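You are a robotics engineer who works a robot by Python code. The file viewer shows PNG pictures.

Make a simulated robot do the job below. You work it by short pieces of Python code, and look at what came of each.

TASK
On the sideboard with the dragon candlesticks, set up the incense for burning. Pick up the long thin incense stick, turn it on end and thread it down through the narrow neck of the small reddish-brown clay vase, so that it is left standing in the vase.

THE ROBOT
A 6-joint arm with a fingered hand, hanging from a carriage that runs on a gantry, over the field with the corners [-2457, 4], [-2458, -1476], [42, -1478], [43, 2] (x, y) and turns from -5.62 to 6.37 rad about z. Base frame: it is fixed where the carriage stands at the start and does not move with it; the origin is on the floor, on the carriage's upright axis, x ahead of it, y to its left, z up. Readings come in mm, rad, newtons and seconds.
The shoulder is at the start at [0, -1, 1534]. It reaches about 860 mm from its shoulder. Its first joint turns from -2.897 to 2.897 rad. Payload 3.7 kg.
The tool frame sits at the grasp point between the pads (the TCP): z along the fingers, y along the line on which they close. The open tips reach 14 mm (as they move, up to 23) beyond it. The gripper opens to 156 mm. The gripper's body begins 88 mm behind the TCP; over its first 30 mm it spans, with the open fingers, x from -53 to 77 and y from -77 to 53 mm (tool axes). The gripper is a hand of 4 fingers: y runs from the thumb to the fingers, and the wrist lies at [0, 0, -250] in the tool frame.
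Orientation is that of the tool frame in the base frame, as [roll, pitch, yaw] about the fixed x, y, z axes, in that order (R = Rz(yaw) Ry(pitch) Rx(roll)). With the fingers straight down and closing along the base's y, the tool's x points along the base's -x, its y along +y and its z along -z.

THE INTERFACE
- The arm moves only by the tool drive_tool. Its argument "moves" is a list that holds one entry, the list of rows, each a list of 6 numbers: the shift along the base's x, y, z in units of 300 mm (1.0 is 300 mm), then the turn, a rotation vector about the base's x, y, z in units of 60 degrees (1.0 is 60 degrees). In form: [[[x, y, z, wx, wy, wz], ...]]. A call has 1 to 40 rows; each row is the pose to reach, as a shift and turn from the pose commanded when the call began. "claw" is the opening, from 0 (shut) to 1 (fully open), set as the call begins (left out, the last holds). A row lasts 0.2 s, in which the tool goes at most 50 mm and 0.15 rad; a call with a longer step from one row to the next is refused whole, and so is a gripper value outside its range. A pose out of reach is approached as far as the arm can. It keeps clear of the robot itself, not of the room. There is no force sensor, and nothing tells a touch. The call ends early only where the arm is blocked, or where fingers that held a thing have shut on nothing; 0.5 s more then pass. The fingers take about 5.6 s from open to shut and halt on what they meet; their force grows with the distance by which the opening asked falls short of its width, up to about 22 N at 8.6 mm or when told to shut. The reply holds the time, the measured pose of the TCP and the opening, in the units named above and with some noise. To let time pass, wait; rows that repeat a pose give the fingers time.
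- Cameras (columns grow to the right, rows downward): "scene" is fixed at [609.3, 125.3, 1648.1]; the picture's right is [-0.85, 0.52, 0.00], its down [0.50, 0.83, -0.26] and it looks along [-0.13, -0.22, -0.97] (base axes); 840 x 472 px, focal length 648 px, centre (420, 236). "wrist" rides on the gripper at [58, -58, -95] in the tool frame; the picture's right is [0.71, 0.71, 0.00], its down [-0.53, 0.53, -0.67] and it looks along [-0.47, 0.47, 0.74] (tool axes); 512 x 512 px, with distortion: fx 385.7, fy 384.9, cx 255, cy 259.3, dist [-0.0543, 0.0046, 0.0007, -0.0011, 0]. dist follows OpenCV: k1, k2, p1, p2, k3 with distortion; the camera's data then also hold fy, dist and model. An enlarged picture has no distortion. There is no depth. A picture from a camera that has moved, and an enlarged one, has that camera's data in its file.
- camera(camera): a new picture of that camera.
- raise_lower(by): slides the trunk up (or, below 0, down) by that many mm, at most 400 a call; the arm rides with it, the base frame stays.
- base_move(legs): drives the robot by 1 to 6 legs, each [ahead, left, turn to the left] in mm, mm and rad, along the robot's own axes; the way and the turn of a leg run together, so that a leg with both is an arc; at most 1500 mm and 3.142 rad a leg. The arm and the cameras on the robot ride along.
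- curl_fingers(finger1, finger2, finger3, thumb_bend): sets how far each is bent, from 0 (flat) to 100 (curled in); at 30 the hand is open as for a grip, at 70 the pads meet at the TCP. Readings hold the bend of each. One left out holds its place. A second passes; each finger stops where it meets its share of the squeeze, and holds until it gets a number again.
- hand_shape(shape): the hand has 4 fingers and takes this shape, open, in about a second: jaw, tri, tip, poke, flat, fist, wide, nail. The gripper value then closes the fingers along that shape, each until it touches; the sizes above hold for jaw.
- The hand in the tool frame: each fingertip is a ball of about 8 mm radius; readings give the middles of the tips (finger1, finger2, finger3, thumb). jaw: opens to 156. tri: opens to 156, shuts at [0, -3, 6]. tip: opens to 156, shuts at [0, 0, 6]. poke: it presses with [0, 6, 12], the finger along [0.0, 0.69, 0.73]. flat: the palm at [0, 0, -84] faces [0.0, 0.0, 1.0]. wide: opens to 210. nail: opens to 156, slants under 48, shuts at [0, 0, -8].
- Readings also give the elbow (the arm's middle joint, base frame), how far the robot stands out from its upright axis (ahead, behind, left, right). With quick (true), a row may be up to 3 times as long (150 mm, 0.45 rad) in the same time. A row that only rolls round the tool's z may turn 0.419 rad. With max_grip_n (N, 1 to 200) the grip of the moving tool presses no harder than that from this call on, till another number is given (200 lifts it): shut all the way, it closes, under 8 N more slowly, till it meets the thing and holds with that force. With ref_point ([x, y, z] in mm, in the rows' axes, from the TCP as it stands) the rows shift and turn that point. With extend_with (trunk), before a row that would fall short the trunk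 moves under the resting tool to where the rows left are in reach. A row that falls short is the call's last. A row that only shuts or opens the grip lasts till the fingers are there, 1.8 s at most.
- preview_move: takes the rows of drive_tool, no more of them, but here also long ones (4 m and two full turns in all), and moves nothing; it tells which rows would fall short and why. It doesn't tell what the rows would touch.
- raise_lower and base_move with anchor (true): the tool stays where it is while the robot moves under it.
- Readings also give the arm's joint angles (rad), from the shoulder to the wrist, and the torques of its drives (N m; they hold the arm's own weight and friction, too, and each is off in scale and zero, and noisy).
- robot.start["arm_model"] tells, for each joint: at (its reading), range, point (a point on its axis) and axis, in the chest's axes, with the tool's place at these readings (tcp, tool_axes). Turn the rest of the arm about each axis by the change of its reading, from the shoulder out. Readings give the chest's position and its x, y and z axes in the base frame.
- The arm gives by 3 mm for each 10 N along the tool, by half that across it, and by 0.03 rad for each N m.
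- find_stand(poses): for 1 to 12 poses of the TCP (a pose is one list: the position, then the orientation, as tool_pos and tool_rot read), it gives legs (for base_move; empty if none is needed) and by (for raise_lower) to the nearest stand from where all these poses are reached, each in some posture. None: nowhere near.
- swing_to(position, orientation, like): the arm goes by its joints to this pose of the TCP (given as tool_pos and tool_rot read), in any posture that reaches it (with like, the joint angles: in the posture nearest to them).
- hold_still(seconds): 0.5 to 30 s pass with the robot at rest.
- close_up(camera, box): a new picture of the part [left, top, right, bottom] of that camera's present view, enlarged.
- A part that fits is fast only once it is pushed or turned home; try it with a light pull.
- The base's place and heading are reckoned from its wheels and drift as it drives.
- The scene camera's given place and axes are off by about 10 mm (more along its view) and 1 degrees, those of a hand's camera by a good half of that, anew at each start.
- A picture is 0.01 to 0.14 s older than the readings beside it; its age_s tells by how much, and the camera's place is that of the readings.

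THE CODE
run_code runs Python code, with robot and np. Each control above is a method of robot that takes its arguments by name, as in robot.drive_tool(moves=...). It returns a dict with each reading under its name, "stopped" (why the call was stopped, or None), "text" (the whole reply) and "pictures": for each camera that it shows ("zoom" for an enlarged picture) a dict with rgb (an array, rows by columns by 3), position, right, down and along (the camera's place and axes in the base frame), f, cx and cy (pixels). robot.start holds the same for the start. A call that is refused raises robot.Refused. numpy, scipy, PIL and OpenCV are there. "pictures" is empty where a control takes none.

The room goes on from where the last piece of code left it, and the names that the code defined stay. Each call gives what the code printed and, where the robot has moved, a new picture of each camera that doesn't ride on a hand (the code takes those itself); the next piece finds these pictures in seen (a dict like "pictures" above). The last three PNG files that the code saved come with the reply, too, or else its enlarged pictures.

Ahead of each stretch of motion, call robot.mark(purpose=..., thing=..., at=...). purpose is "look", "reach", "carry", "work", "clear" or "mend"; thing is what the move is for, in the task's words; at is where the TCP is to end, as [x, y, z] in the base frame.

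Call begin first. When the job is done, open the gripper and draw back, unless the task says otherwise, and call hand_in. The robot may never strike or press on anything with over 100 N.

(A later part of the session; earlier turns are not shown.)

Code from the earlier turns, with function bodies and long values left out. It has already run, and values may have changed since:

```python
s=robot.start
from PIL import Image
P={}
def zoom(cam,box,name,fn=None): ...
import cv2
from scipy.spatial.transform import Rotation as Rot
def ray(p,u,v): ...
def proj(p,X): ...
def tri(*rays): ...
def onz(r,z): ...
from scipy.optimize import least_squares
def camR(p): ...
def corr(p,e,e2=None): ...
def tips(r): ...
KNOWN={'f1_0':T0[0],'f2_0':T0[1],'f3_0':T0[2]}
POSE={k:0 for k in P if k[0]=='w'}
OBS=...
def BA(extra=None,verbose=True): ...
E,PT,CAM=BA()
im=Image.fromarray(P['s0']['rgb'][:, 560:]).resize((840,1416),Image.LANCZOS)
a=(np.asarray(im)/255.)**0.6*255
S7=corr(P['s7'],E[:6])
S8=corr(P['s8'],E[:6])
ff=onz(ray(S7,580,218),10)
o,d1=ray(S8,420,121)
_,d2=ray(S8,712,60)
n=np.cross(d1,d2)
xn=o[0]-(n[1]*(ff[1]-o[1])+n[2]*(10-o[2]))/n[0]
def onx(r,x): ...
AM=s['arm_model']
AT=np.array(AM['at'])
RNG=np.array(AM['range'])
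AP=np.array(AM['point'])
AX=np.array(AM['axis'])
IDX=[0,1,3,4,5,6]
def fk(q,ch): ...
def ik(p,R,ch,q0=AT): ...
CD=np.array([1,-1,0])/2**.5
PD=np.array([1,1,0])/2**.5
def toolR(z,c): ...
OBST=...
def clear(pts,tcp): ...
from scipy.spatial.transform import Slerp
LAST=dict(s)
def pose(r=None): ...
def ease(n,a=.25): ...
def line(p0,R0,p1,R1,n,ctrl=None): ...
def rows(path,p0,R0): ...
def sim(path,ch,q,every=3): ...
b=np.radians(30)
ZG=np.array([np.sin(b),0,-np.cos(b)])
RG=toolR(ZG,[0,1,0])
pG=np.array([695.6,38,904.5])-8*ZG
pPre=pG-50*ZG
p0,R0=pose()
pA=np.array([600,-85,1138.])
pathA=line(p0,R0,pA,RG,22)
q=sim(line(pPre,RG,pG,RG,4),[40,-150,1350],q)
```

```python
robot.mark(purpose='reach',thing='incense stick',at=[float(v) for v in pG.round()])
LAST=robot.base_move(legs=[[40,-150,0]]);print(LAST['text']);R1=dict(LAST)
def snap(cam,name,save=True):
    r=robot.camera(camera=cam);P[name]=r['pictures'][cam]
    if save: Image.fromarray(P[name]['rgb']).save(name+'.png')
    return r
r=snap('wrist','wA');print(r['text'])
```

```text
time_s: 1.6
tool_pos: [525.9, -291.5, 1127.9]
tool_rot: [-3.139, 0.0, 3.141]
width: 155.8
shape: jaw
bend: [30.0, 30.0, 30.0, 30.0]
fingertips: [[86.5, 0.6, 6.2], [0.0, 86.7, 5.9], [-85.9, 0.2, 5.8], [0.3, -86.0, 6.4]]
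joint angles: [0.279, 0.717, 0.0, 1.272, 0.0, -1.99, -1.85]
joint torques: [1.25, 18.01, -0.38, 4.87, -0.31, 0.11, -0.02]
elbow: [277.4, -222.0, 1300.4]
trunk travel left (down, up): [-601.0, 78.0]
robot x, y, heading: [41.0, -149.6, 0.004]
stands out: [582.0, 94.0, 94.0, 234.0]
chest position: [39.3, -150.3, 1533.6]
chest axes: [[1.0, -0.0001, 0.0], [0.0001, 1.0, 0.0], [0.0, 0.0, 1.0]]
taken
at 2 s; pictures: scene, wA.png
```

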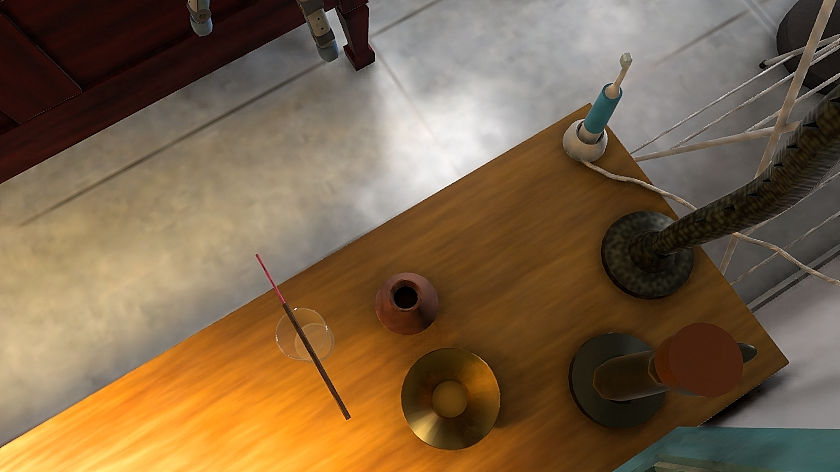

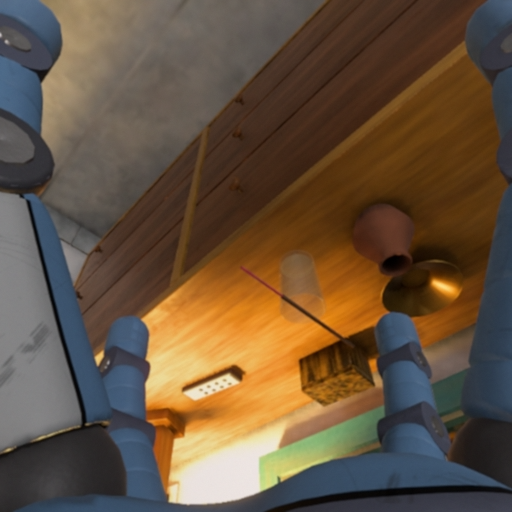

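```python
zoom('wrist',[230,240,365,375],'wA1')
zoom('wrist',[340,195,470,325],'wA2')
zoom('scene',[175,0,355,80],'sA')
CH=np.array([40,-150,1534.])
q0=np.array(LAST['joint angles']);pB=pPre+[0,0,184]
qB,e,_=ik(pB,RG,CH,[-0.44,0.87,0,0.9,0.66,-1.22,0.54]);print(qB,e)
def ss(u): u=np.clip(u,0,1);return u*u*(3-2*u)
pathB=[]
for u in ease(26):
    q=q0+(qB-q0)*u
    q[4]=qB[4]*ss((u-.55)/.45)
    q[5]=q0[5]+(qB[5]-q0[5])*(1-(1-u)**1.5)
    p,R,pts=fk(q,CH);pathB.append((p,R));print(q.round(2),p.round(),clear(pts,p))
p0,R0=pose();print(fk(q0,CH)[0],p0)
print(robot.preview_move(moves=rows(pathB,p0,R0))['text'])
```

```text
wA1 {'position': array([ 470. , -348.1, 1223.3]), 'right': array([-0.706,  0.709,  0.001]), 'down': array([0.528, 0.525, 0.668]), 'along': array([ 0.472,  0.472, -0.745]), 'f': 1446.8, 'cx': 94.5, 'cy': 73.0, 'age_s': 0.125, 'rgb': (512, 512, 3)}
wA2 {'position': array([ 470. , -348.1, 1223.3]), 'right': array([-0.706,  0.709,  0.001]), 'down': array([0.528, 0.525, 0.668]), 'along': array([ 0.472,  0.472, -0.745]), 'f': 1470.9, 'cx': -325.4, 'cy': 253.6, 'age_s': 0.125, 'rgb': (512, 512, 3)}
sA {'position': array([ 609.3,  125.3, 1648.1]), 'right': array([-0.854,  0.52 ,  0.   ]), 'down': array([ 0.502,  0.826, -0.257]), 'along': array([-0.134, -0.22 , -0.966]), 'f': 3025.9, 'cx': 1143.3, 'cy': 1101.3, 'age_s': 0.096, 'rgb': (472, 840, 3)}
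[-0.443  0.867  0.     0.899  0.663 -1.215  0.543] 1.9976718464698216e-13
[ 0.27  0.72  0.    1.27  0.   -1.98 -1.82] [ 531. -286. 1126.] {'tooth': 293, 'cand1': 250, 'cand2': 453}
[ 0.26  0.72  0.    1.26  0.   -1.96 -1.78] [ 537. -281. 1126.] {'tooth': 292, 'cand1': 248, 'cand2': 451}
[ 0.24  0.73  0.    1.25  0.   -1.93 -1.72] [ 546. -274. 1126.] {'tooth': 291, 'cand1': 245, 'cand2': 447}
[ 0.22  0.73  0.    1.24  0.   -1.89 -1.64] [ 558. -264. 1126.] {'tooth': 290, 'cand1': 242, 'cand2': 443}
[ 0.19  0.74  0.    1.23  0.   -1.85 -1.55] [ 571. -251. 1126.] {'tooth': 290, 'cand1': 237, 'cand2': 437}
[ 0.16  0.74  0.    1.21  0.   -1.8  -1.44] [ 586. -235. 1126.] {'tooth': 289, 'cand1': 231, 'cand2': 431}
[ 0.12  0.75  0.    1.19  0.   -1.75 -1.33] [ 600. -218. 1127.] {'tooth': 288, 'cand1': 225, 'cand2': 424}
[ 0.09  0.76  0.    1.17  0.   -1.7  -1.21] [ 614. -200. 1128.] {'tooth': 287, 'cand1': 218, 'cand2': 418}
[ 0.05  0.76  0.    1.16  0.   -1.66 -1.1 ] [ 626. -181. 1129.] {'tooth': 287, 'cand1': 211, 'cand2': 410}
[ 0.02  0.77  0.    1.14  0.   -1.61 -0.99] [ 637. -162. 1131.] {'tooth': 287, 'cand1': 204, 'cand2': 403}
[-0.01  0.78  0.    1.12  0.   -1.57 -0.88] [ 647. -141. 1132.] {'tooth': 287, 'cand1': 196, 'cand2': 395}
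[-0.05  0.79  0.    1.1   0.   -1.53 -0.77] [ 655. -120. 1134.] {'tooth': 287, 'cand1': 189, 'cand2': 385}
[-0.08  0.79  0.    1.09  0.   -1.49 -0.65] [ 663.  -99. 1136.] {'tooth': 287, 'cand1': 180, 'cand2': 373}
[-0.12  0.8   0.    1.07  0.   -1.45 -0.54] [ 669.  -77. 1138.] {'tooth': 288, 'cand1': 172, 'cand2': 361}
[-0.15  0.81  0.    1.05  0.02 -1.42 -0.43] [ 674.  -56. 1139.] {'tooth': 289, 'cand1': 164, 'cand2': 350}
[-0.18  0.81  0.    1.03  0.07 -1.38 -0.32] [ 678.  -40. 1141.] {'tooth': 290, 'cand1': 155, 'cand2': 341}
[-0.22  0.82  0.    1.02  0.15 -1.35 -0.2 ] [ 682.  -27. 1142.] {'tooth': 291, 'cand1': 146, 'cand2': 335}
[-0.25  0.83  0.    1.    0.24 -1.32 -0.09] [ 684.  -18. 1143.] {'tooth': 293, 'cand1': 137, 'cand2': 329}
[-0.29  0.83  0.    0.98  0.35 -1.29  0.02] [ 685.  -11. 1143.] {'tooth': 295, 'cand1': 127, 'cand2': 324}
[-0.32  0.84  0.    0.96  0.45 -1.27  0.13] [ 683.   -5. 1143.] {'tooth': 297, 'cand1': 118, 'cand2': 317}
[-0.35  0.85  0.    0.95  0.54 -1.25  0.24] [ 680.    2. 1142.] {'tooth': 299, 'cand1': 108, 'cand2': 308}
[-0.38  0.85  0.    0.93  0.6  -1.23  0.34] [ 677.   10. 1141.] {'tooth': 301, 'cand1': 99, 'cand2': 301}
[-0.4   0.86  0.    0.92  0.64 -1.22  0.42] [ 673.   19. 1140.] {'tooth': 303, 'cand1': 92, 'cand2': 294}
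[-0.42  0.86  0.    0.91  0.66 -1.22  0.48] [ 670.   27. 1140.] {'tooth': 305, 'cand1': 87, 'cand2': 287}
[-0.44  0.87  0.    0.9   0.66 -1.22  0.52] [ 668.   33. 1139.] {'tooth': 306, 'cand1': 83, 'cand2': 282}
[-0.44  0.87  0.    0.9   0.66 -1.22  0.54] [ 667.   38. 1139.] {'tooth': 307, 'cand1': 81, 'cand2': 279}
[ 526.6   -289.39  1126.696] [ 525.9 -291.5 1127.9]
every row is in reach
fingertips at the last pose, as now bent (base frame): [[723.0, 100.0, 1163.0], [723.0, -22.0, 1163.0], [618.0, -22.0, 1102.0], [618.0, 100.0, 1102.0]]
at 2 s; pictures: scene, wA1.png, wA2.png, sA.png
```

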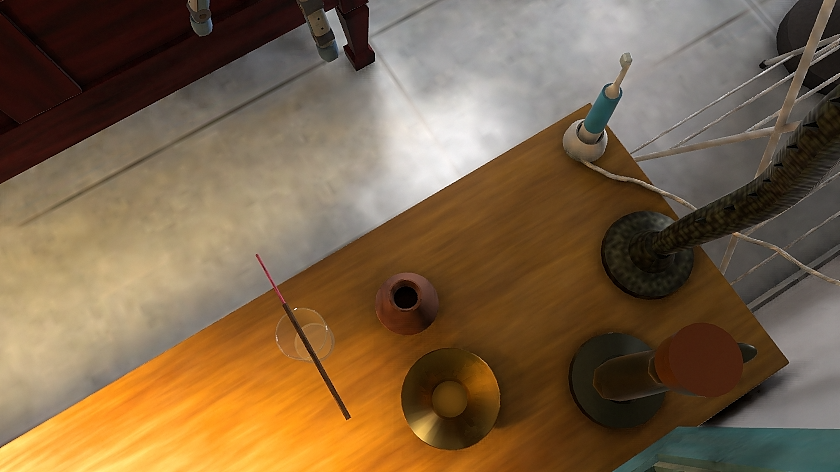

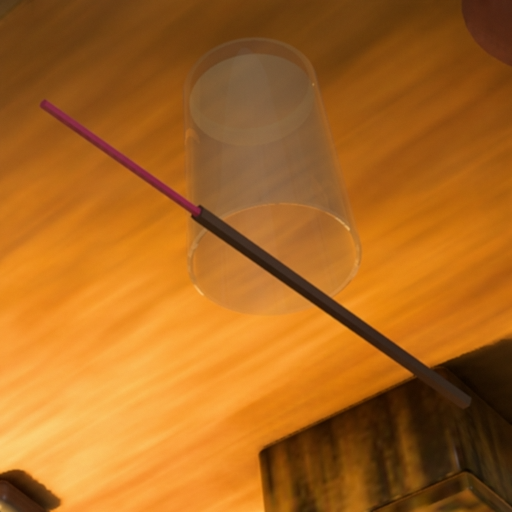

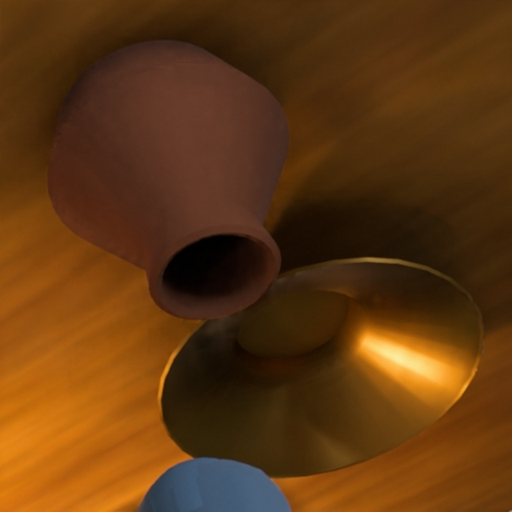

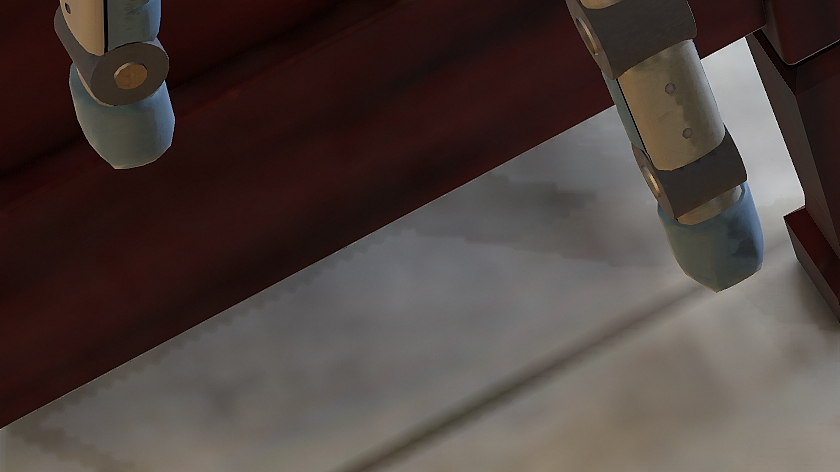

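```python
pc,Rc,_=fk(AT,CH)
LAST=robot.drive_tool(moves=rows(pathB,pc,Rc),claw=0.29);print(LAST['text']);R2=dict(LAST)
CMD=pathB[-1]
snap('wrist','wB')
```

```text
Traceback (most recent call last):
  File "code12", line 3, in <module>
    LAST=robot.drive_tool(moves=rows(pathB,pc,Rc),claw=0.29);print(LAST['text']);R2=dict(LAST)
Refused: row 17 steps farther than a row can; nothing moved
at 2 s; pictures: scene
```

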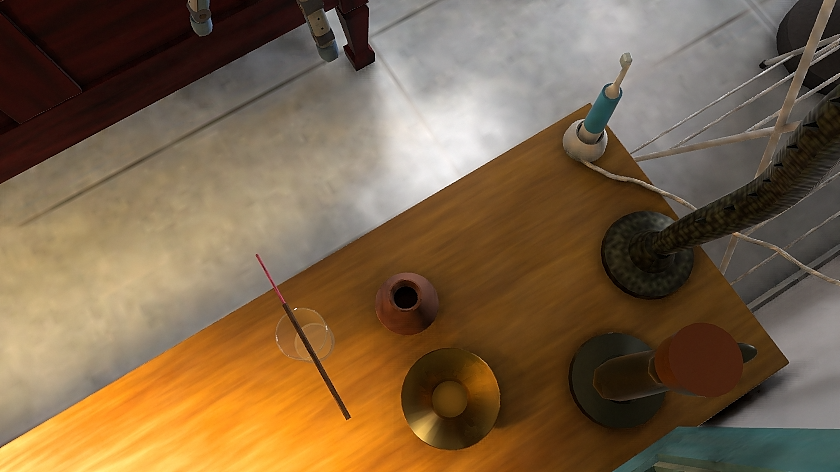

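```python
def resample(fun,dp=35,dr=.125,a=.2):
    U=np.linspace(0,1,200);PP=[fun(u) for u in U]
    c=np.r_[0,np.cumsum([max(np.linalg.norm(b[0]-a_[0])/dp,Rot.from_matrix(b[1]@a_[1].T).magnitude()/dr) for a_,b in zip(PP,PP[1:])])]
    n=1
    while np.diff(np.r_[0,ease(n,a)]).max()*c[-1]>1: n+=1
    return [fun(float(np.interp(e*c[-1],c,U))) for e in ease(n,a)]
def fB(u):
    q=AT+(qB-AT)*u;q[4]=qB[4]*ss((u-.55)/.45);q[5]=AT[5]+(qB[5]-AT[5])*(1-(1-u)**1.5)
    q[6]+=qB[4]*u-q[4]
    return fk(q,CH)[:2]
pathB=resample(fB);print(len(pathB))
pv=robot.preview_move(moves=rows(pathB,pc,Rc))['text'];print(pv)
if pv.startswith('every'):
    LAST=robot.drive_tool(moves=rows(pathB,pc,Rc),claw=0.29);print(LAST['text']);R2=dict(LAST)
    CMD=pathB[-1];print(CMD[0],Rot.from_matrix(CMD[1]).as_euler('xyz'))
    snap('wrist','wB')
```

```text
23
every row is in reach
fingertips at the last pose, as now bent (base frame): [[722.0, 98.0, 1164.0], [722.0, -24.0, 1164.0], [617.0, -24.0, 1103.0], [617.0, 98.0, 1103.0]]
time_s: 6.6
tool_pos: [666.0, 37.2, 1136.9]
tool_rot: [2.754, -0.359, 0.858]
width: 44.3
shape: jaw
bend: [58.0, 59.0, 58.0, 59.0]
fingertips: [[31.2, -0.3, 5.8], [-0.3, 29.8, 5.1], [-30.4, 0.3, 6.4], [-0.1, -30.5, 6.6]]
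joint angles: [-0.442, 0.869, 0.0, 0.892, 0.654, -1.213, 0.55]
joint torques: [0.9, 19.93, -0.13, 5.31, -0.32, 0.58, -0.12]
elbow: [293.9, -29.4, 1338.3]
joints allow a turn about the tool's z of: [2.443, -3.491]
trunk travel left (down, up): [-601.0, 78.0]
robot x, y, heading: [41.1, -150.0, 0.004]
stands out: [666.0, 94.0, 302.0, 94.0]
chest position: [39.4, -150.8, 1533.6]
chest axes: [[1.0, -0.0001, 0.0], [0.0001, 1.0, 0.0], [0.0, 0.0, 1.0]]
[ 666.6     38.    1138.729] [ 2.754 -0.361  0.857]
at 7 s; pictures: scene, wB.png
```

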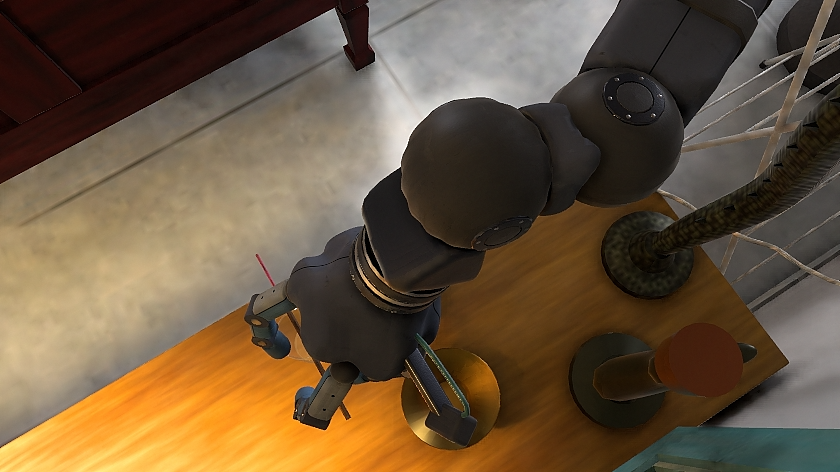

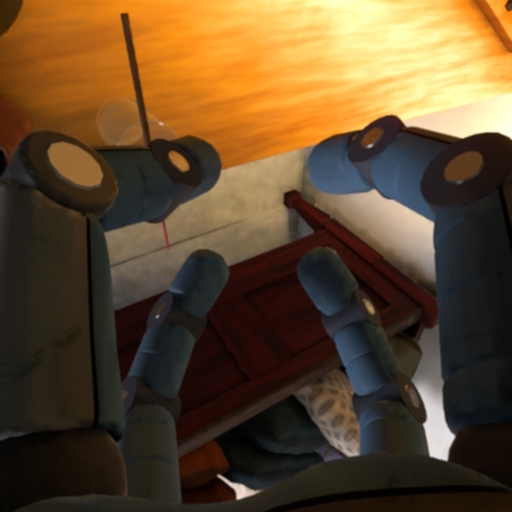

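```python
def zoom(cam,box,name):
    r=robot.close_up(camera=cam,box=[int(v) for v in box]);P[name]=r['pictures']['zoom']
    a=(P[name]['rgb']/255.)**0.75*255
    Image.fromarray(a.astype(np.uint8)).save(name+'.png')
zoom('wrist',[80,0,180,100],'wB1')
zoom('wrist',[118,190,218,290],'wB2')
zoom('wrist',[140,100,390,350],'wB3')
```

```text
at 7 s; pictures: wB1.png, wB2.png, wB3.png
```

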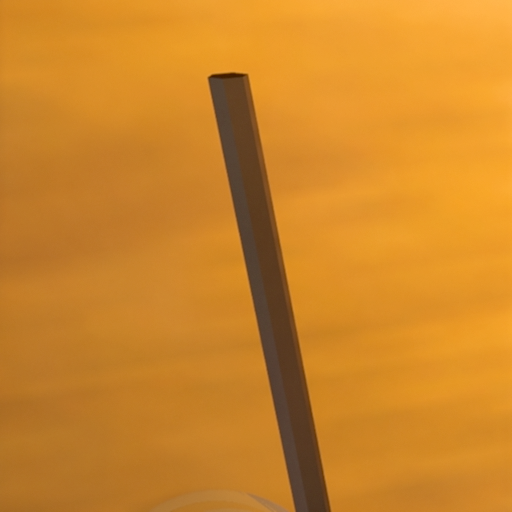

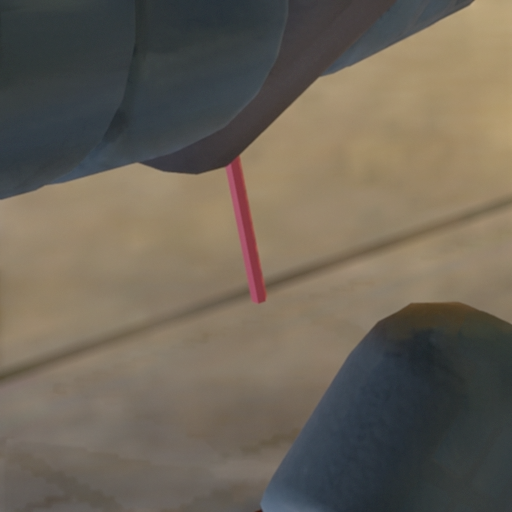

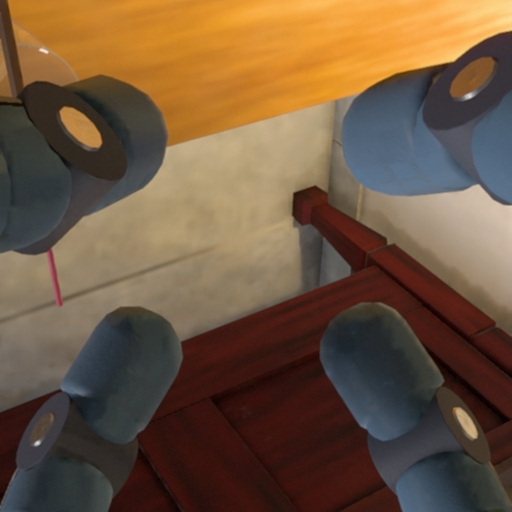

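```python
MOUNT=dict(position=np.array([57.6,-57.6,-95.]),right=np.array([.7071,.7071,0]),down=np.array([-.5262,.5262,-.668]),along=np.array([-.4723,.4723,.7442]))
for k,r in(('w0',s),('wA',R1),('wB',R2)):
    p,R=pose(r);print(R.T@(P[k]['position']-p),R.T@P[k]['along'],R.T@P[k]['right'])
def toolcam(k,x): 
    c=dict(P[k]);c.update(MOUNT);return corr(c,x[6:12])
OBS=[o for o in OBS if o[0] not in('w5','w6')]
FT=[('w5',s['fingertips'][2],256,208),('w6',s['fingertips'][1],224,190)]+[('wB3',R2['fingertips'][i],*uv) for i,uv in enumerate([(398,137),(364,346),(139,349),(113,135)])]
def extra(pts,cams,x):
    r=[]
    for k,X,u,v in FT:
        c=toolcam(k,x);z=(X-c['position'])@c['along'];r+=list((proj(c,X)-[u,v])*z/c['f']/.8)
    return r
T1=tips(R1);KNOWN.update(f2_1=T1[1],f3_1=T1[2])
POSE.update(wA1=1,wA2=1,wB1=2,wB2=2)
OBS+=[('wA1','pink',43,103,.5),('wA1','joint',198,212,.6),('wA1','tip',467,403,.7),('wA2','mouth',214.5,271,.6),('sA','f3_1',126,122,1.3),('sA','f2_1',718,244,1.3),
('wB1','tip',228,75.5,.3),('wB2','pink',259,300,.4)]
E,PT,CAM=BA(extra);print(np.round(extra(PT,CAM,E),1))
```

```text
[ 56.866 -56.983 -95.953] [-0.471  0.476  0.742] [ 0.708  0.706 -0.004]
[ 55.866 -56.88  -95.253] [-0.472  0.474  0.743] [ 0.706  0.708 -0.003]
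[ 57.996 -56.69  -95.506] [-0.473  0.472  0.744] [0.706 0.708 0.   ]
cost 28.977574833210998 scene [-9.478 -3.099  3.204  0.011 -0.014  0.007] wrist [-4.049  7.183 -4.593  0.013  0.007  0.01 ] [0.576 0.742 0.858 0.004 0.002 0.004]
bowl [583.789 113.192 839.059] [1.334 1.762 3.826]
gtop [693.761 -37.973 898.941] [1.146 0.865 2.87 ]
joint [693.57  -77.08  903.477] [0.986 0.683 2.45 ]
mouth [568.376 -14.103 894.64 ] [0.742 0.854 2.194]
pink [ 693.573 -147.141  903.741] [0.911 0.663 2.384]
tip [693.436  72.34  903.609] [1.154 1.011 2.469]
[('sA', 'f3_1', [-0.2, -1.4])]
[-0.5 -0.7  0.6 -0.3 -0.5  0.2 -0.9  0.7  0.1 -0.2  0.2  1.5]
at 7 s; pictures: none, as the robot has not moved
```

```python
LAST=robot.raise_lower(by=-184);print(LAST['text']);R3=dict(LAST)
snap('wrist','wC')
c=corr(P['wC'],E[6:12]);uv={n:proj(c,PT[n]) for n in('tip','joint','pink','gtop','mouth')};print(uv)
def box(c,h): return [c[0]-h,c[1]-h,c[0]+h,c[1]+h]
zoom('wrist',box(np.clip(uv['tip'],45,467),45),'wC1')
zoom('wrist',box((uv['joint']+uv['pink'])/2-[0,30],90),'wC2')
```

```text
time_s: 9.3
tool_pos: [666.6, 37.2, 953.5]
tool_rot: [2.754, -0.36, 0.86]
width: 44.3
shape: jaw
bend: [58.0, 59.0, 58.0, 59.0]
fingertips: [[31.2, -0.3, 5.8], [-0.3, 29.8, 5.1], [-30.4, 0.3, 6.4], [-0.1, -30.5, 6.6]]
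joint angles: [-0.443, 0.869, 0.0, 0.897, 0.66, -1.216, 0.543]
joint torques: [0.71, 20.26, 0.26, 4.81, -0.36, 0.77, -0.03]
elbow: [293.3, -32.4, 1160.3]
trunk travel left (down, up): [-417.0, 262.0]
robot x, y, heading: [41.1, -150.0, 0.004]
stands out: [666.0, 94.0, 302.0, 94.0]
chest position: [40.1, -151.8, 1348.7]
chest axes: [[1.0, -0.0001, 0.0], [0.0001, 1.0, 0.0], [0.0, 0.0, 1.0]]
{'tip': array([254.224,  71.859]), 'joint': array([254.698, 318.253]), 'pink': array([254.91 , 377.698]), 'gtop': array([251.005, 269.612]), 'mouth': array([ -1.608, 322.355])}
at 9 s; pictures: scene, wC.png, wC1.png, wC2.png
```

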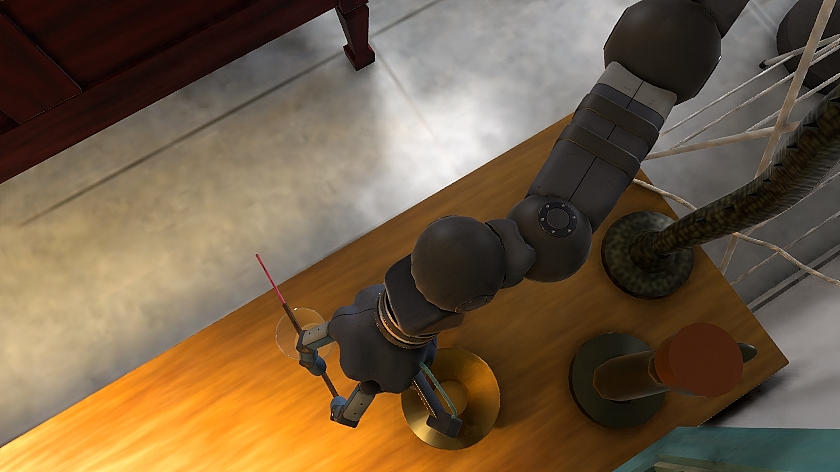

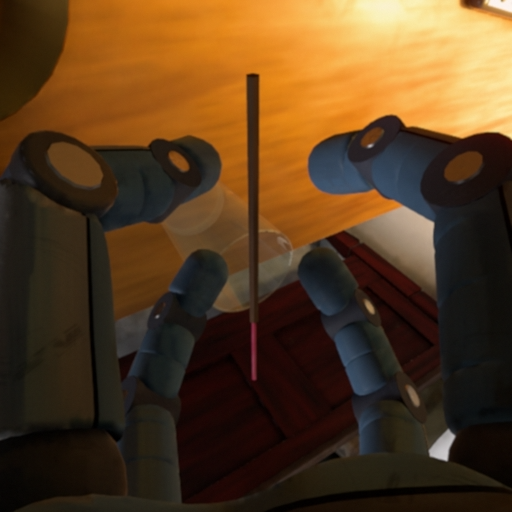

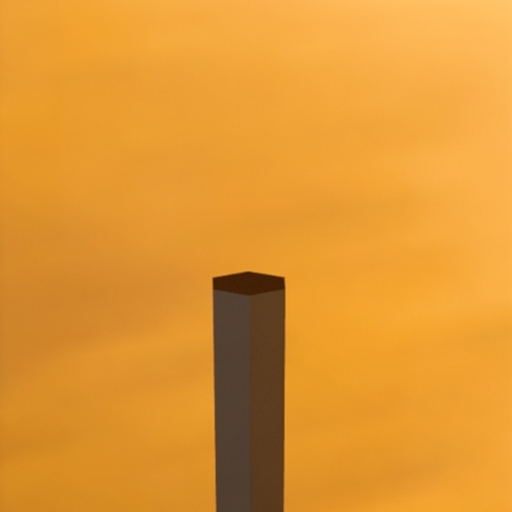

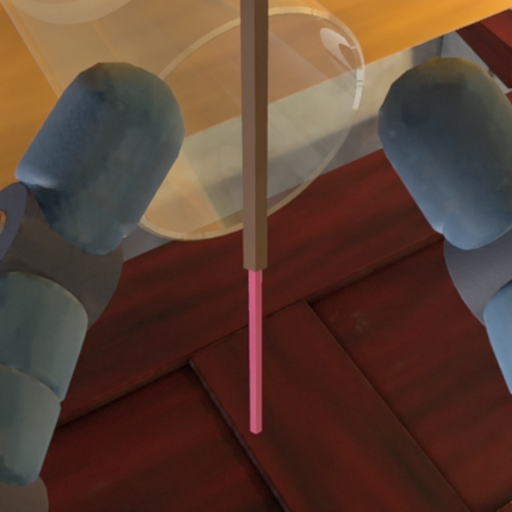

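```python
POSE.update(wC1=3,wC2=3)
OBS+=[('wC1','tip',249,283,.2),('wC2','joint',255.5,265.5,.4),('wC2','pink',256,431,.4)]
E,PT,CAM=BA(extra);print(np.round(extra(PT,CAM,E),1))
def intool(k,X):
    c=CAM[k];t=toolcam(k,E);Y=t['position']+camR(t)@camR(c).T@(X-c['position']);return np.array([Y@CD,Y@PD,Y[2]])
for n in('tip','joint','pink','gtop'):print(n,intool('wC1',PT[n]))
zoom('scene',[280,320,380,435],'sC')
c=corr(P['sC'],E[:6]);print([proj(c,X) for X in tips(R3)])
z=(PT['tip']-CAM['wC1']['position'])@CAM['wC1']['along'];print('width',72*z/P['wC1']['f'])
```

```text
cost 31.100461775507878 scene [-9.074 -1.721  4.447  0.014 -0.014  0.007] wrist [-4.036  6.959 -4.565  0.012  0.007  0.009] [0.564 0.559 0.806 0.003 0.002 0.003]
bowl [583.127 112.141 840.466] [1.204 1.3   2.974]
gtop [692.945 -38.27  900.137] [0.903 0.773 1.961]
joint [692.738 -77.37  904.82 ] [0.638 0.622 1.185]
mouth [567.922 -14.654 895.681] [0.616 0.633 1.306]
pink [ 692.933 -147.135  904.865] [0.628 0.624 1.204]
tip [692.458  71.754 904.792] [0.845 0.614 1.234]
[('sA', 'f3_1', [-0.2, -1.4])]
[-0.7 -0.8  0.4 -0.2 -0.5  0.3 -0.9  0.8  0.  -0.2  0.2  1.5]
tip [35.294 -3.071 57.29 ]
joint [-113.831   -3.243   57.26 ]
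pink [-183.596   -3.25    57.25 ]
gtop [-74.728  -5.289  61.459]
[array([460.789, 352.268]), array([379.782, 198.397]), array([511.492, 130.28 ]), array([595.499, 273.23 ])]
width 5.14476328868227
at 9 s; pictures: sC.png
```

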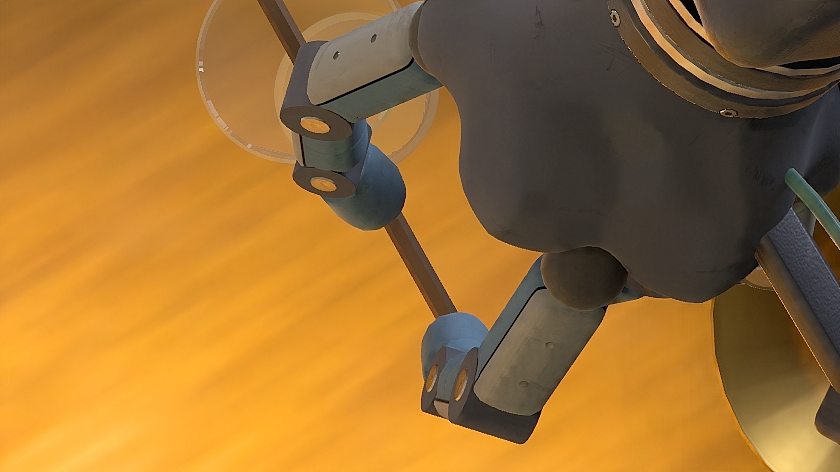

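```python
p0,R0=pose();R0=RG
d=R0@(-3.1*PD+np.array([0,0,51.5]))
path=line(p0,R0,p0+d,R0,6,ctrl=p0+R0@(-3.1*PD+np.array([0,0,22])))
robot.mark(purpose='reach',thing='incense stick',at=[float(v) for v in (p0+d).round()])
LAST=robot.drive_tool(moves=rows(path,p0,R0),claw=0.22);print(LAST['text']);R4=dict(LAST);print(p0+d)
snap('wrist','wD')
c=corr(P['wD'],E[6:12]);uv={n:proj(c,PT[n]) for n in('tip','joint','pink')};print(uv)
zoom('wrist',[175,115,355,295],'wD1')
zoom('wrist',box((uv['joint']+uv['pink'])/2,50),'wD2')
```

```text
time_s: 11.0
tool_pos: [689.8, 36.9, 907.8]
tool_rot: [2.754, -0.359, 0.86]
width: 33.8
shape: jaw
bend: [61.0, 61.0, 61.0, 62.0]
fingertips: [[24.9, 0.1, 6.5], [-0.3, 24.1, 5.6], [-24.1, -0.6, 6.4], [0.4, -24.3, 7.0]]
joint angles: [-0.387, 0.984, 0.0, 0.464, 0.323, -0.934, 0.86]
joint torques: [0.81, 20.97, -0.07, 5.28, -0.16, 0.65, 0.01]
elbow: [321.8, -37.2, 1189.6]
joints allow a turn about the tool's z of: [2.094, -3.84]
trunk travel left (down, up): [-417.0, 262.0]
robot x, y, heading: [41.1, -150.0, 0.004]
stands out: [686.0, 94.0, 303.0, 94.0]
chest position: [40.1, -151.8, 1348.6]
chest axes: [[1.0, -0.0001, 0.0], [0.0001, 1.0, 0.0], [0.0, 0.0, 1.0]]
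[689.665  37.2   907.35 ]
{'tip': array([265.407, 137.113]), 'joint': array([260.953, 400.104]), 'pink': array([260.081, 452.075])}
at 11 s; pictures: scene, wD.png, wD1.png, wD2.png
```

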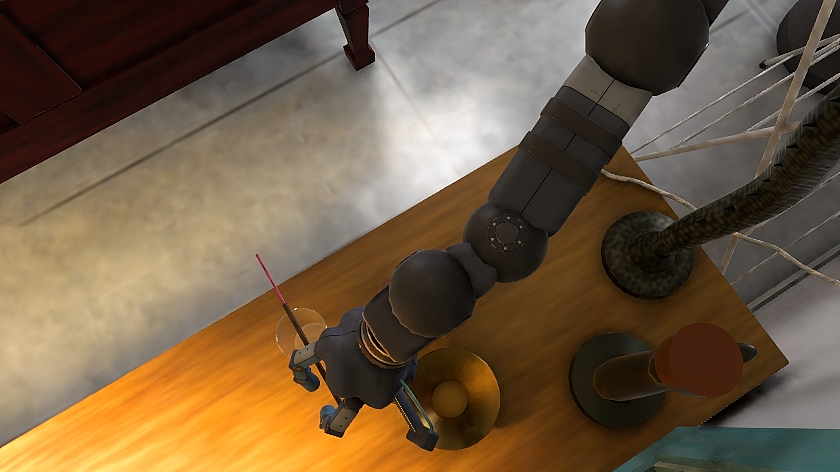

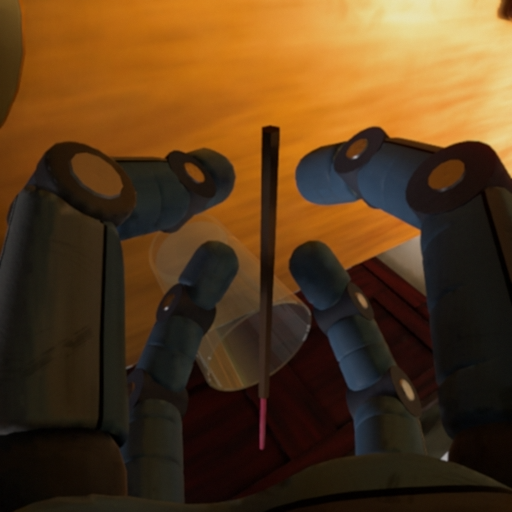

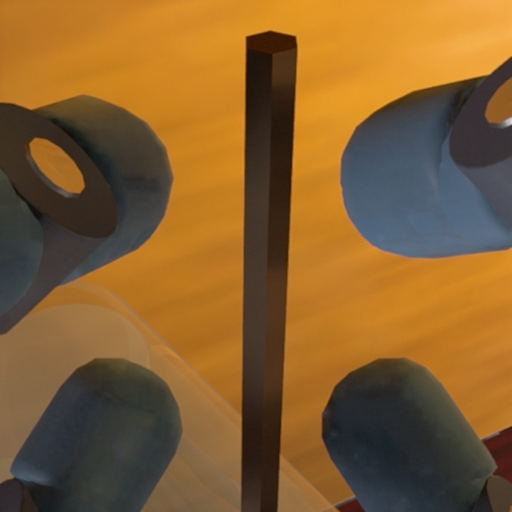

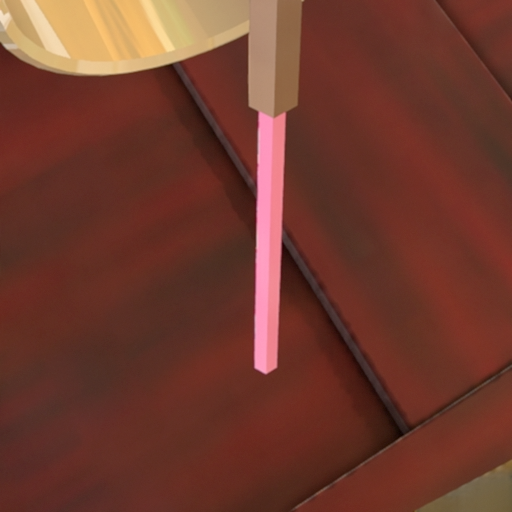

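```python
POSE.update(wD1=4,wD2=4)
OBS+=[('wD1','tip',271.5,42.5,.2),('wD2','joint',273,102,.4),('wD2','pink',265.5,367,.4)]
FT+=[('wD1',R4['fingertips'][i],*uv) for i,uv in enumerate([(419,178),(383,418),(121,418),(95,176)])]
E,PT,CAM=BA(extra);print(np.round(extra(PT,CAM,E),1))
for n in('tip','joint','pink'):print(n,intool('wD1',PT[n]))
for k,wpx in(('wC1',72),('wD1',51),('wB1',40)):
    z=(PT['tip']-CAM[k]['position'])@CAM[k]['along'];print('width',wpx*z/P[k]['f'])
print(E[12:42].reshape(-1,6))
zoom('scene',[280,340,360,430],'sD')
c=corr(P['sD'],E[:6]);print([proj(c,X) for X in tips(R4)])
```

```text
cost 49.71757325721222 scene [-9.65  -3.763  3.632  0.01  -0.014  0.008] wrist [-4.334  7.215 -4.076  0.013  0.008  0.012] [0.46  0.441 0.736 0.002 0.002 0.003]
bowl [584.264 113.049 839.106] [1.135 1.209 2.828]
gtop [694.006 -38.23  898.783] [0.826 0.759 1.793]
joint [693.635 -77.448 903.574] [0.525 0.613 0.868]
mouth [568.703 -14.208 894.652] [0.556 0.58  1.1  ]
pink [ 693.762 -147.294  903.378] [0.546 0.607 0.899]
tip [693.832  72.043 903.485] [0.697 0.524 0.917]
[('sA', 'f3_1', [-0.3, -1.3])]
[-0.5 -0.5  1.1 -0.4 -0.2 -0.  -0.5  0.6  0.3 -0.2  0.3  1.3 -1.3  0.5
 -1.1 -0.2 -0.1 -1.   1.4  1. ]
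tip [34.31   1.399  5.091]
joint [-115.182    1.078    5.384]
pink [-185.026    0.998    5.835]
width 5.184962795154702
width 5.20922936991529
width 5.881214144564732
[[ 0.028 -0.378  0.091 -0.001 -0.001 -0.002]
 [-0.149  0.127 -0.058 -0.     0.001  0.001]
 [ 0.221 -0.002  0.1   -0.    -0.001  0.001]
 [ 0.618  0.742  0.05   0.002 -0.001  0.001]
 [-0.738 -0.581 -0.041 -0.002  0.001 -0.001]]
[array([464.701, 375.385]), array([388.142, 227.269]), array([521.203, 160.823]), array([596.902, 300.132])]
at 11 s; pictures: sD.png
```

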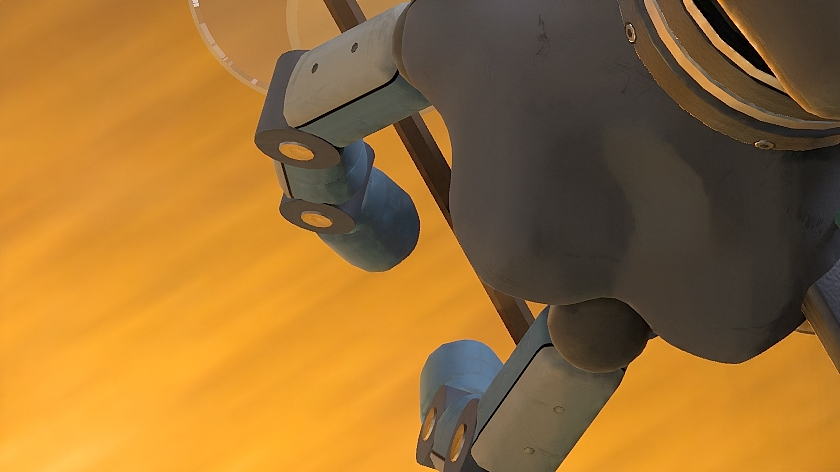

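```python
p0,_=pose();d=RG@(1.2*PD)
LAST=robot.drive_tool(moves=rows([(p0+d,RG)]*2,p0,RG),claw=0,max_grip_n=6);print(LAST['text']);R5=dict(LAST)
snap('wrist','wE')
zoom('wrist',[175,115,355,295],'wE1')
zoom('scene',[240,240,380,430],'sE')
```

```text
time_s: 11.8
tool_pos: [690.7, 35.8, 908.4]
tool_rot: [2.754, -0.359, 0.86]
width: 12.7
shape: jaw
bend: [65.0, 65.0, 66.0, 67.0]
fingertips: [[17.5, -0.4, 7.5], [0.2, 16.6, 7.0], [-16.3, 0.4, 7.9], [-0.6, -13.8, 7.0]]
joint angles: [-0.386, 0.988, 0.0, 0.461, 0.321, -0.935, 0.86]
joint torques: [0.64, 21.43, 0.16, 5.02, -0.04, 0.64, -0.04]
elbow: [317.0, -38.4, 1191.3]
joints allow a turn about the tool's z of: [2.094, -3.84]
trunk travel left (down, up): [-417.0, 262.0]
robot x, y, heading: [41.1, -150.0, 0.004]
stands out: [682.0, 94.0, 302.0, 94.0]
chest position: [40.1, -151.8, 1348.6]
chest axes: [[1.0, -0.0001, 0.0], [0.0001, 1.0, 0.0], [0.0, 0.0, 1.0]]
at 12 s; pictures: scene, wE.png, wE1.png, sE.png
```

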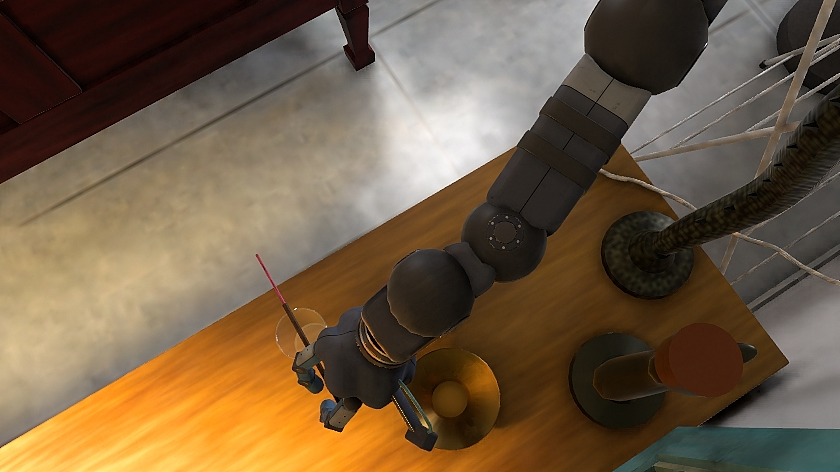

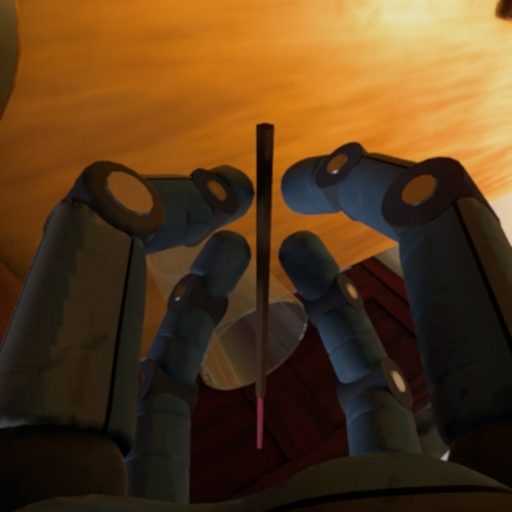

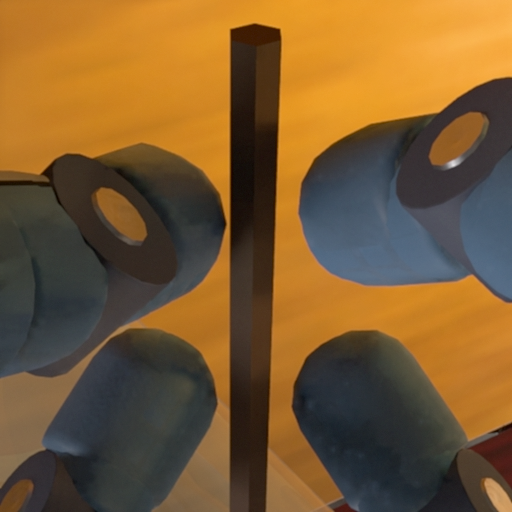

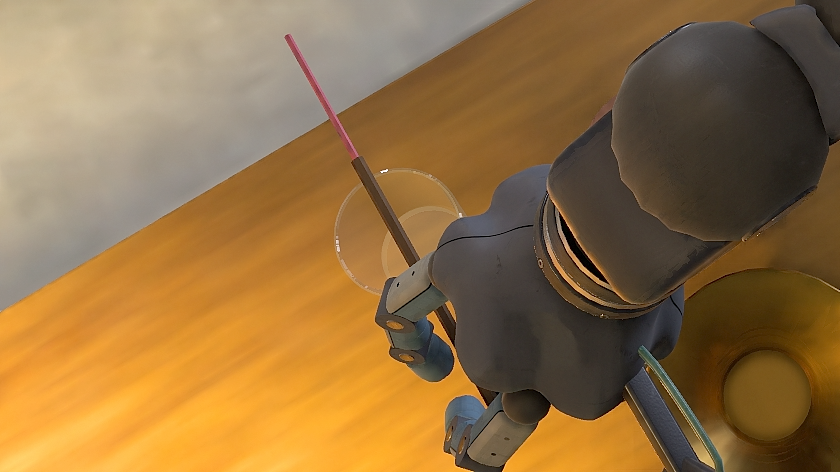

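```python
r=snap('wrist','wE');print({k:v for k,v in r.items() if k!='pictures'})
zoom('wrist',[175,115,355,295],'wE1')
zoom('scene',[240,240,380,430],'sE')
```

```text
{'stopped': None, 'text': 'taken', 'taken': ''}
at 12 s; pictures: wE.png, wE1.png, sE.png
```

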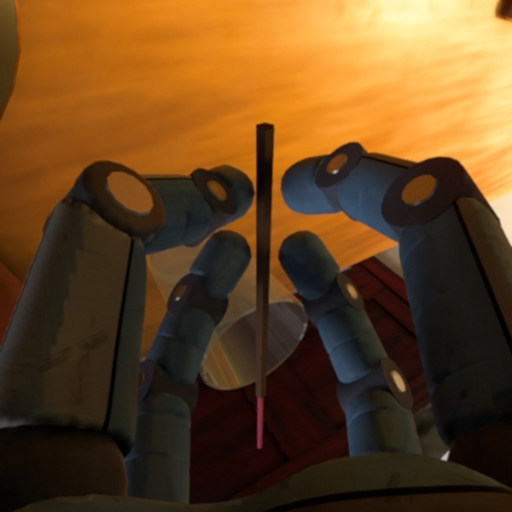

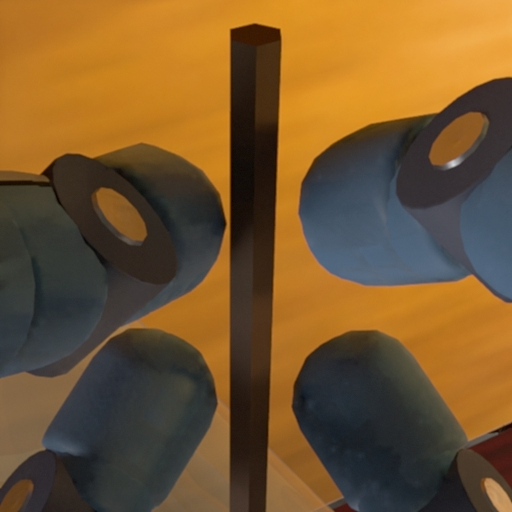

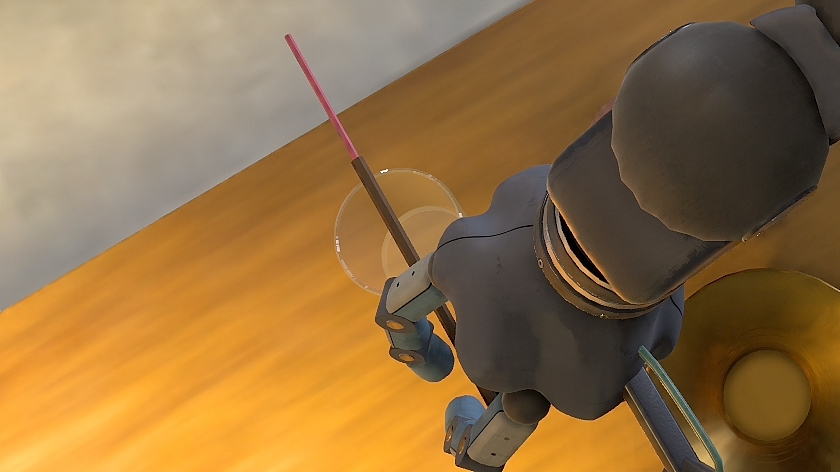

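```python
LAST=robot.hold_still(seconds=1.0);print(LAST['text']);R5=dict(LAST)
snap('wrist','wE')
zoom('wrist',[175,115,355,295],'wE1')
zoom('scene',[240,240,380,430],'sE')
```

```text
time_s: 12.8
tool_pos: [690.7, 35.8, 908.4]
tool_rot: [2.754, -0.359, 0.86]
width: 8.1
shape: jaw
bend: [68.0, 68.0, 69.0, 68.0]
fingertips: [[12.0, 2.0, 5.9], [2.4, 11.8, 5.4], [-10.3, -1.4, 5.6], [0.6, -9.7, 5.9]]
joint angles: [-0.386, 0.988, 0.0, 0.461, 0.321, -0.934, 0.86]
joint torques: [0.34, 22.16, 0.04, 5.09, -0.08, 0.7, -0.04]
elbow: [317.0, -38.4, 1191.3]
trunk travel left (down, up): [-417.0, 262.0]
robot x, y, heading: [41.1, -150.0, 0.004]
stands out: [680.0, 94.0, 302.0, 94.0]
chest position: [40.1, -151.8, 1348.6]
chest axes: [[1.0, -0.0001, 0.0], [0.0001, 1.0, 0.0], [0.0, 0.0, 1.0]]
at 13 s; pictures: scene, wE.png, wE1.png, sE.png
```

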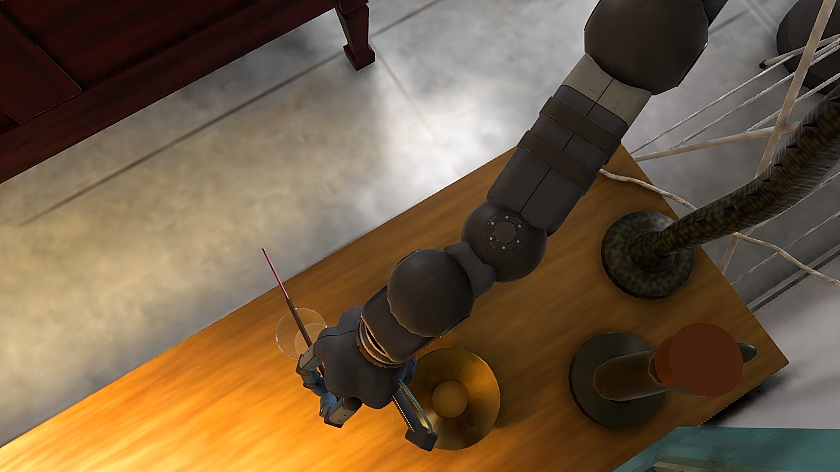

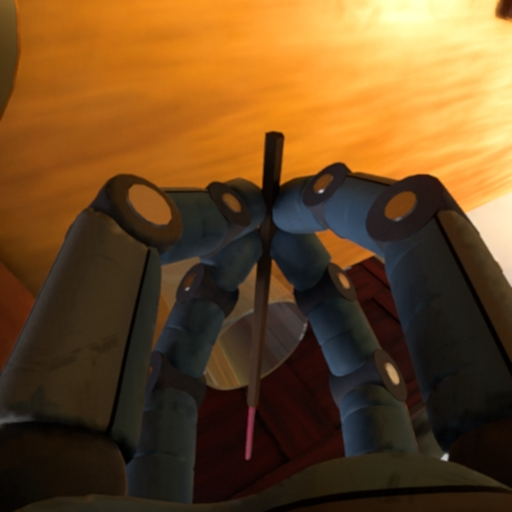

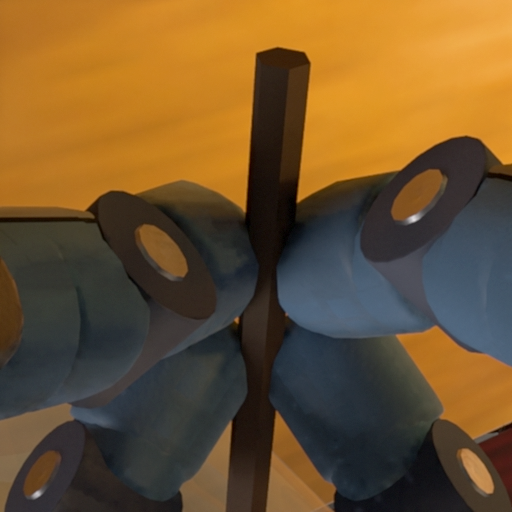

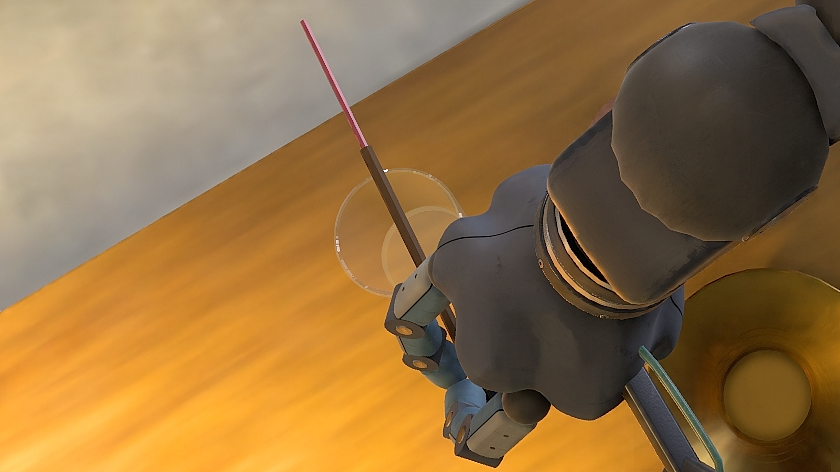

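```python
zoom('wrist',[205,385,295,475],'wE2')
def pinkend(k):
    a=P[k]['rgb'].astype(int);m=(a[...,0]>110)&(a[...,2]>a[...,1]+8)&(a[...,0]>a[...,1]+50)
    n,l,st,_=cv2.connectedComponentsWithStats(m.astype(np.uint8));i=1+st[1:,4].argmax()
    v,u=np.nonzero(l==i);X=np.c_[u,v].astype(float);c=X.mean(0);d=np.linalg.svd(X-c,full_matrices=False)[2][0];d*=np.sign(d[1]);t=(X-c)@d
    return c+d*t.min()+.5,c+d*t.max()+.5
print(pinkend('wE2'),pinkend('sE'))
p0,R0=pose()
def W(k): return corr(P[k],E[6:12])
def S(k): return corr(P[k],E[:6])
def tl(X,r=None):
    p,R=pose(r);Y=R.T@(X-p);return np.array([Y@CD,Y@PD,Y[2]])
X,e=tri(ray(W('wE2'),*(pinkend('wE2')[1]-[0,6])),ray(S('sE'),*pinkend('sE')[0]));print(X,e,tl(X))
PK=R0.T@(X-p0);GP=np.array([1.1,.7,5.])
SD=(PK-GP)/np.linalg.norm(PK-GP)
CH=np.array([40,-150,1350.])
def upright(az,SD):
    z=np.array([np.cos(np.radians(az)),np.sin(np.radians(az)),0]);R=toolR(z,[0,0,1])
    a=R@SD;ax=np.cross(a,[0,0,-1]);return Rot.from_rotvec(ax/np.linalg.norm(ax)*np.arcsin(np.linalg.norm(ax))).as_matrix()@R
RF=upright(45,SD);pF=PT['mouth']+[0,0,25]-RF@PK
pL=p0+[-4,0,45]
qL,e,_=ik(pL,RG,CH,LAST['joint angles']);qF,e2,_=ik(pF,RF,CH,[0.32,0.27,0,1.69,-1.14,-0.17,2.7]);print(qL,e,qF,e2,pF)
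for u in np.linspace(0,1,13):
    p,R,pts=fk(qL+(qF-qL)*u,CH);print(p.round(),(p+R@PK).round(),clear(pts,p))
```

```text
(array([262.254, 121.184]), array([238.736, 422.049])) (array([304.896,  20.795]), array([365.449, 144.525]))
[ 683.215 -148.465  905.953] [0.3, 0.3] [-184.238   -8.34    -1.595]
[-0.406  0.934  0.     0.749  0.502 -1.148  0.677] 3.4617591363683455e-13 [ 0.315  0.275  0.     1.729 -1.125 -0.158  2.693] 3.1327007781444006e-13 [ 564.292  -16.849 1104.014]
[687.  36. 953.] [ 679. -148.  951.] {'tooth': 153, 'cand1': 92, 'cand2': 169}
[712.  18. 961.] [ 692. -164.  941.] {'tooth': 133, 'cand1': 110, 'cand2': 189}
[731.   3. 971.] [ 704. -176.  931.] {'tooth': 115, 'cand1': 127, 'cand2': 210}
[744. -11. 984.] [ 714. -182.  922.] {'tooth': 99, 'cand1': 144, 'cand2': 231}
[751. -21. 999.] [ 722. -182.  914.] {'tooth': 86, 'cand1': 160, 'cand2': 253}
[ 750.  -29. 1015.] [ 727. -177.  908.] {'tooth': 77, 'cand1': 175, 'cand2': 275}
[ 742.  -35. 1032.] [ 727. -166.  904.] {'tooth': 72, 'cand1': 189, 'cand2': 296}
[ 728.  -37. 1048.] [ 722. -150.  903.] {'tooth': 74, 'cand1': 203, 'cand2': 307}
[ 706.  -37. 1064.] [ 710. -128.  903.] {'tooth': 80, 'cand1': 215, 'cand2': 311}
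[ 678.  -35. 1078.] [ 689. -103.  906.] {'tooth': 88, 'cand1': 227, 'cand2': 307}
[ 645.  -31. 1089.] [659. -74. 910.] {'tooth': 97, 'cand1': 238, 'cand2': 294}
[ 607.  -25. 1098.] [619. -44. 915.] {'tooth': 107, 'cand1': 248, 'cand2': 278}
[ 564.  -17. 1104.] [569. -14. 920.] {'tooth': 118, 'cand1': 248, 'cand2': 262}
at 13 s; pictures: wE2.png
```

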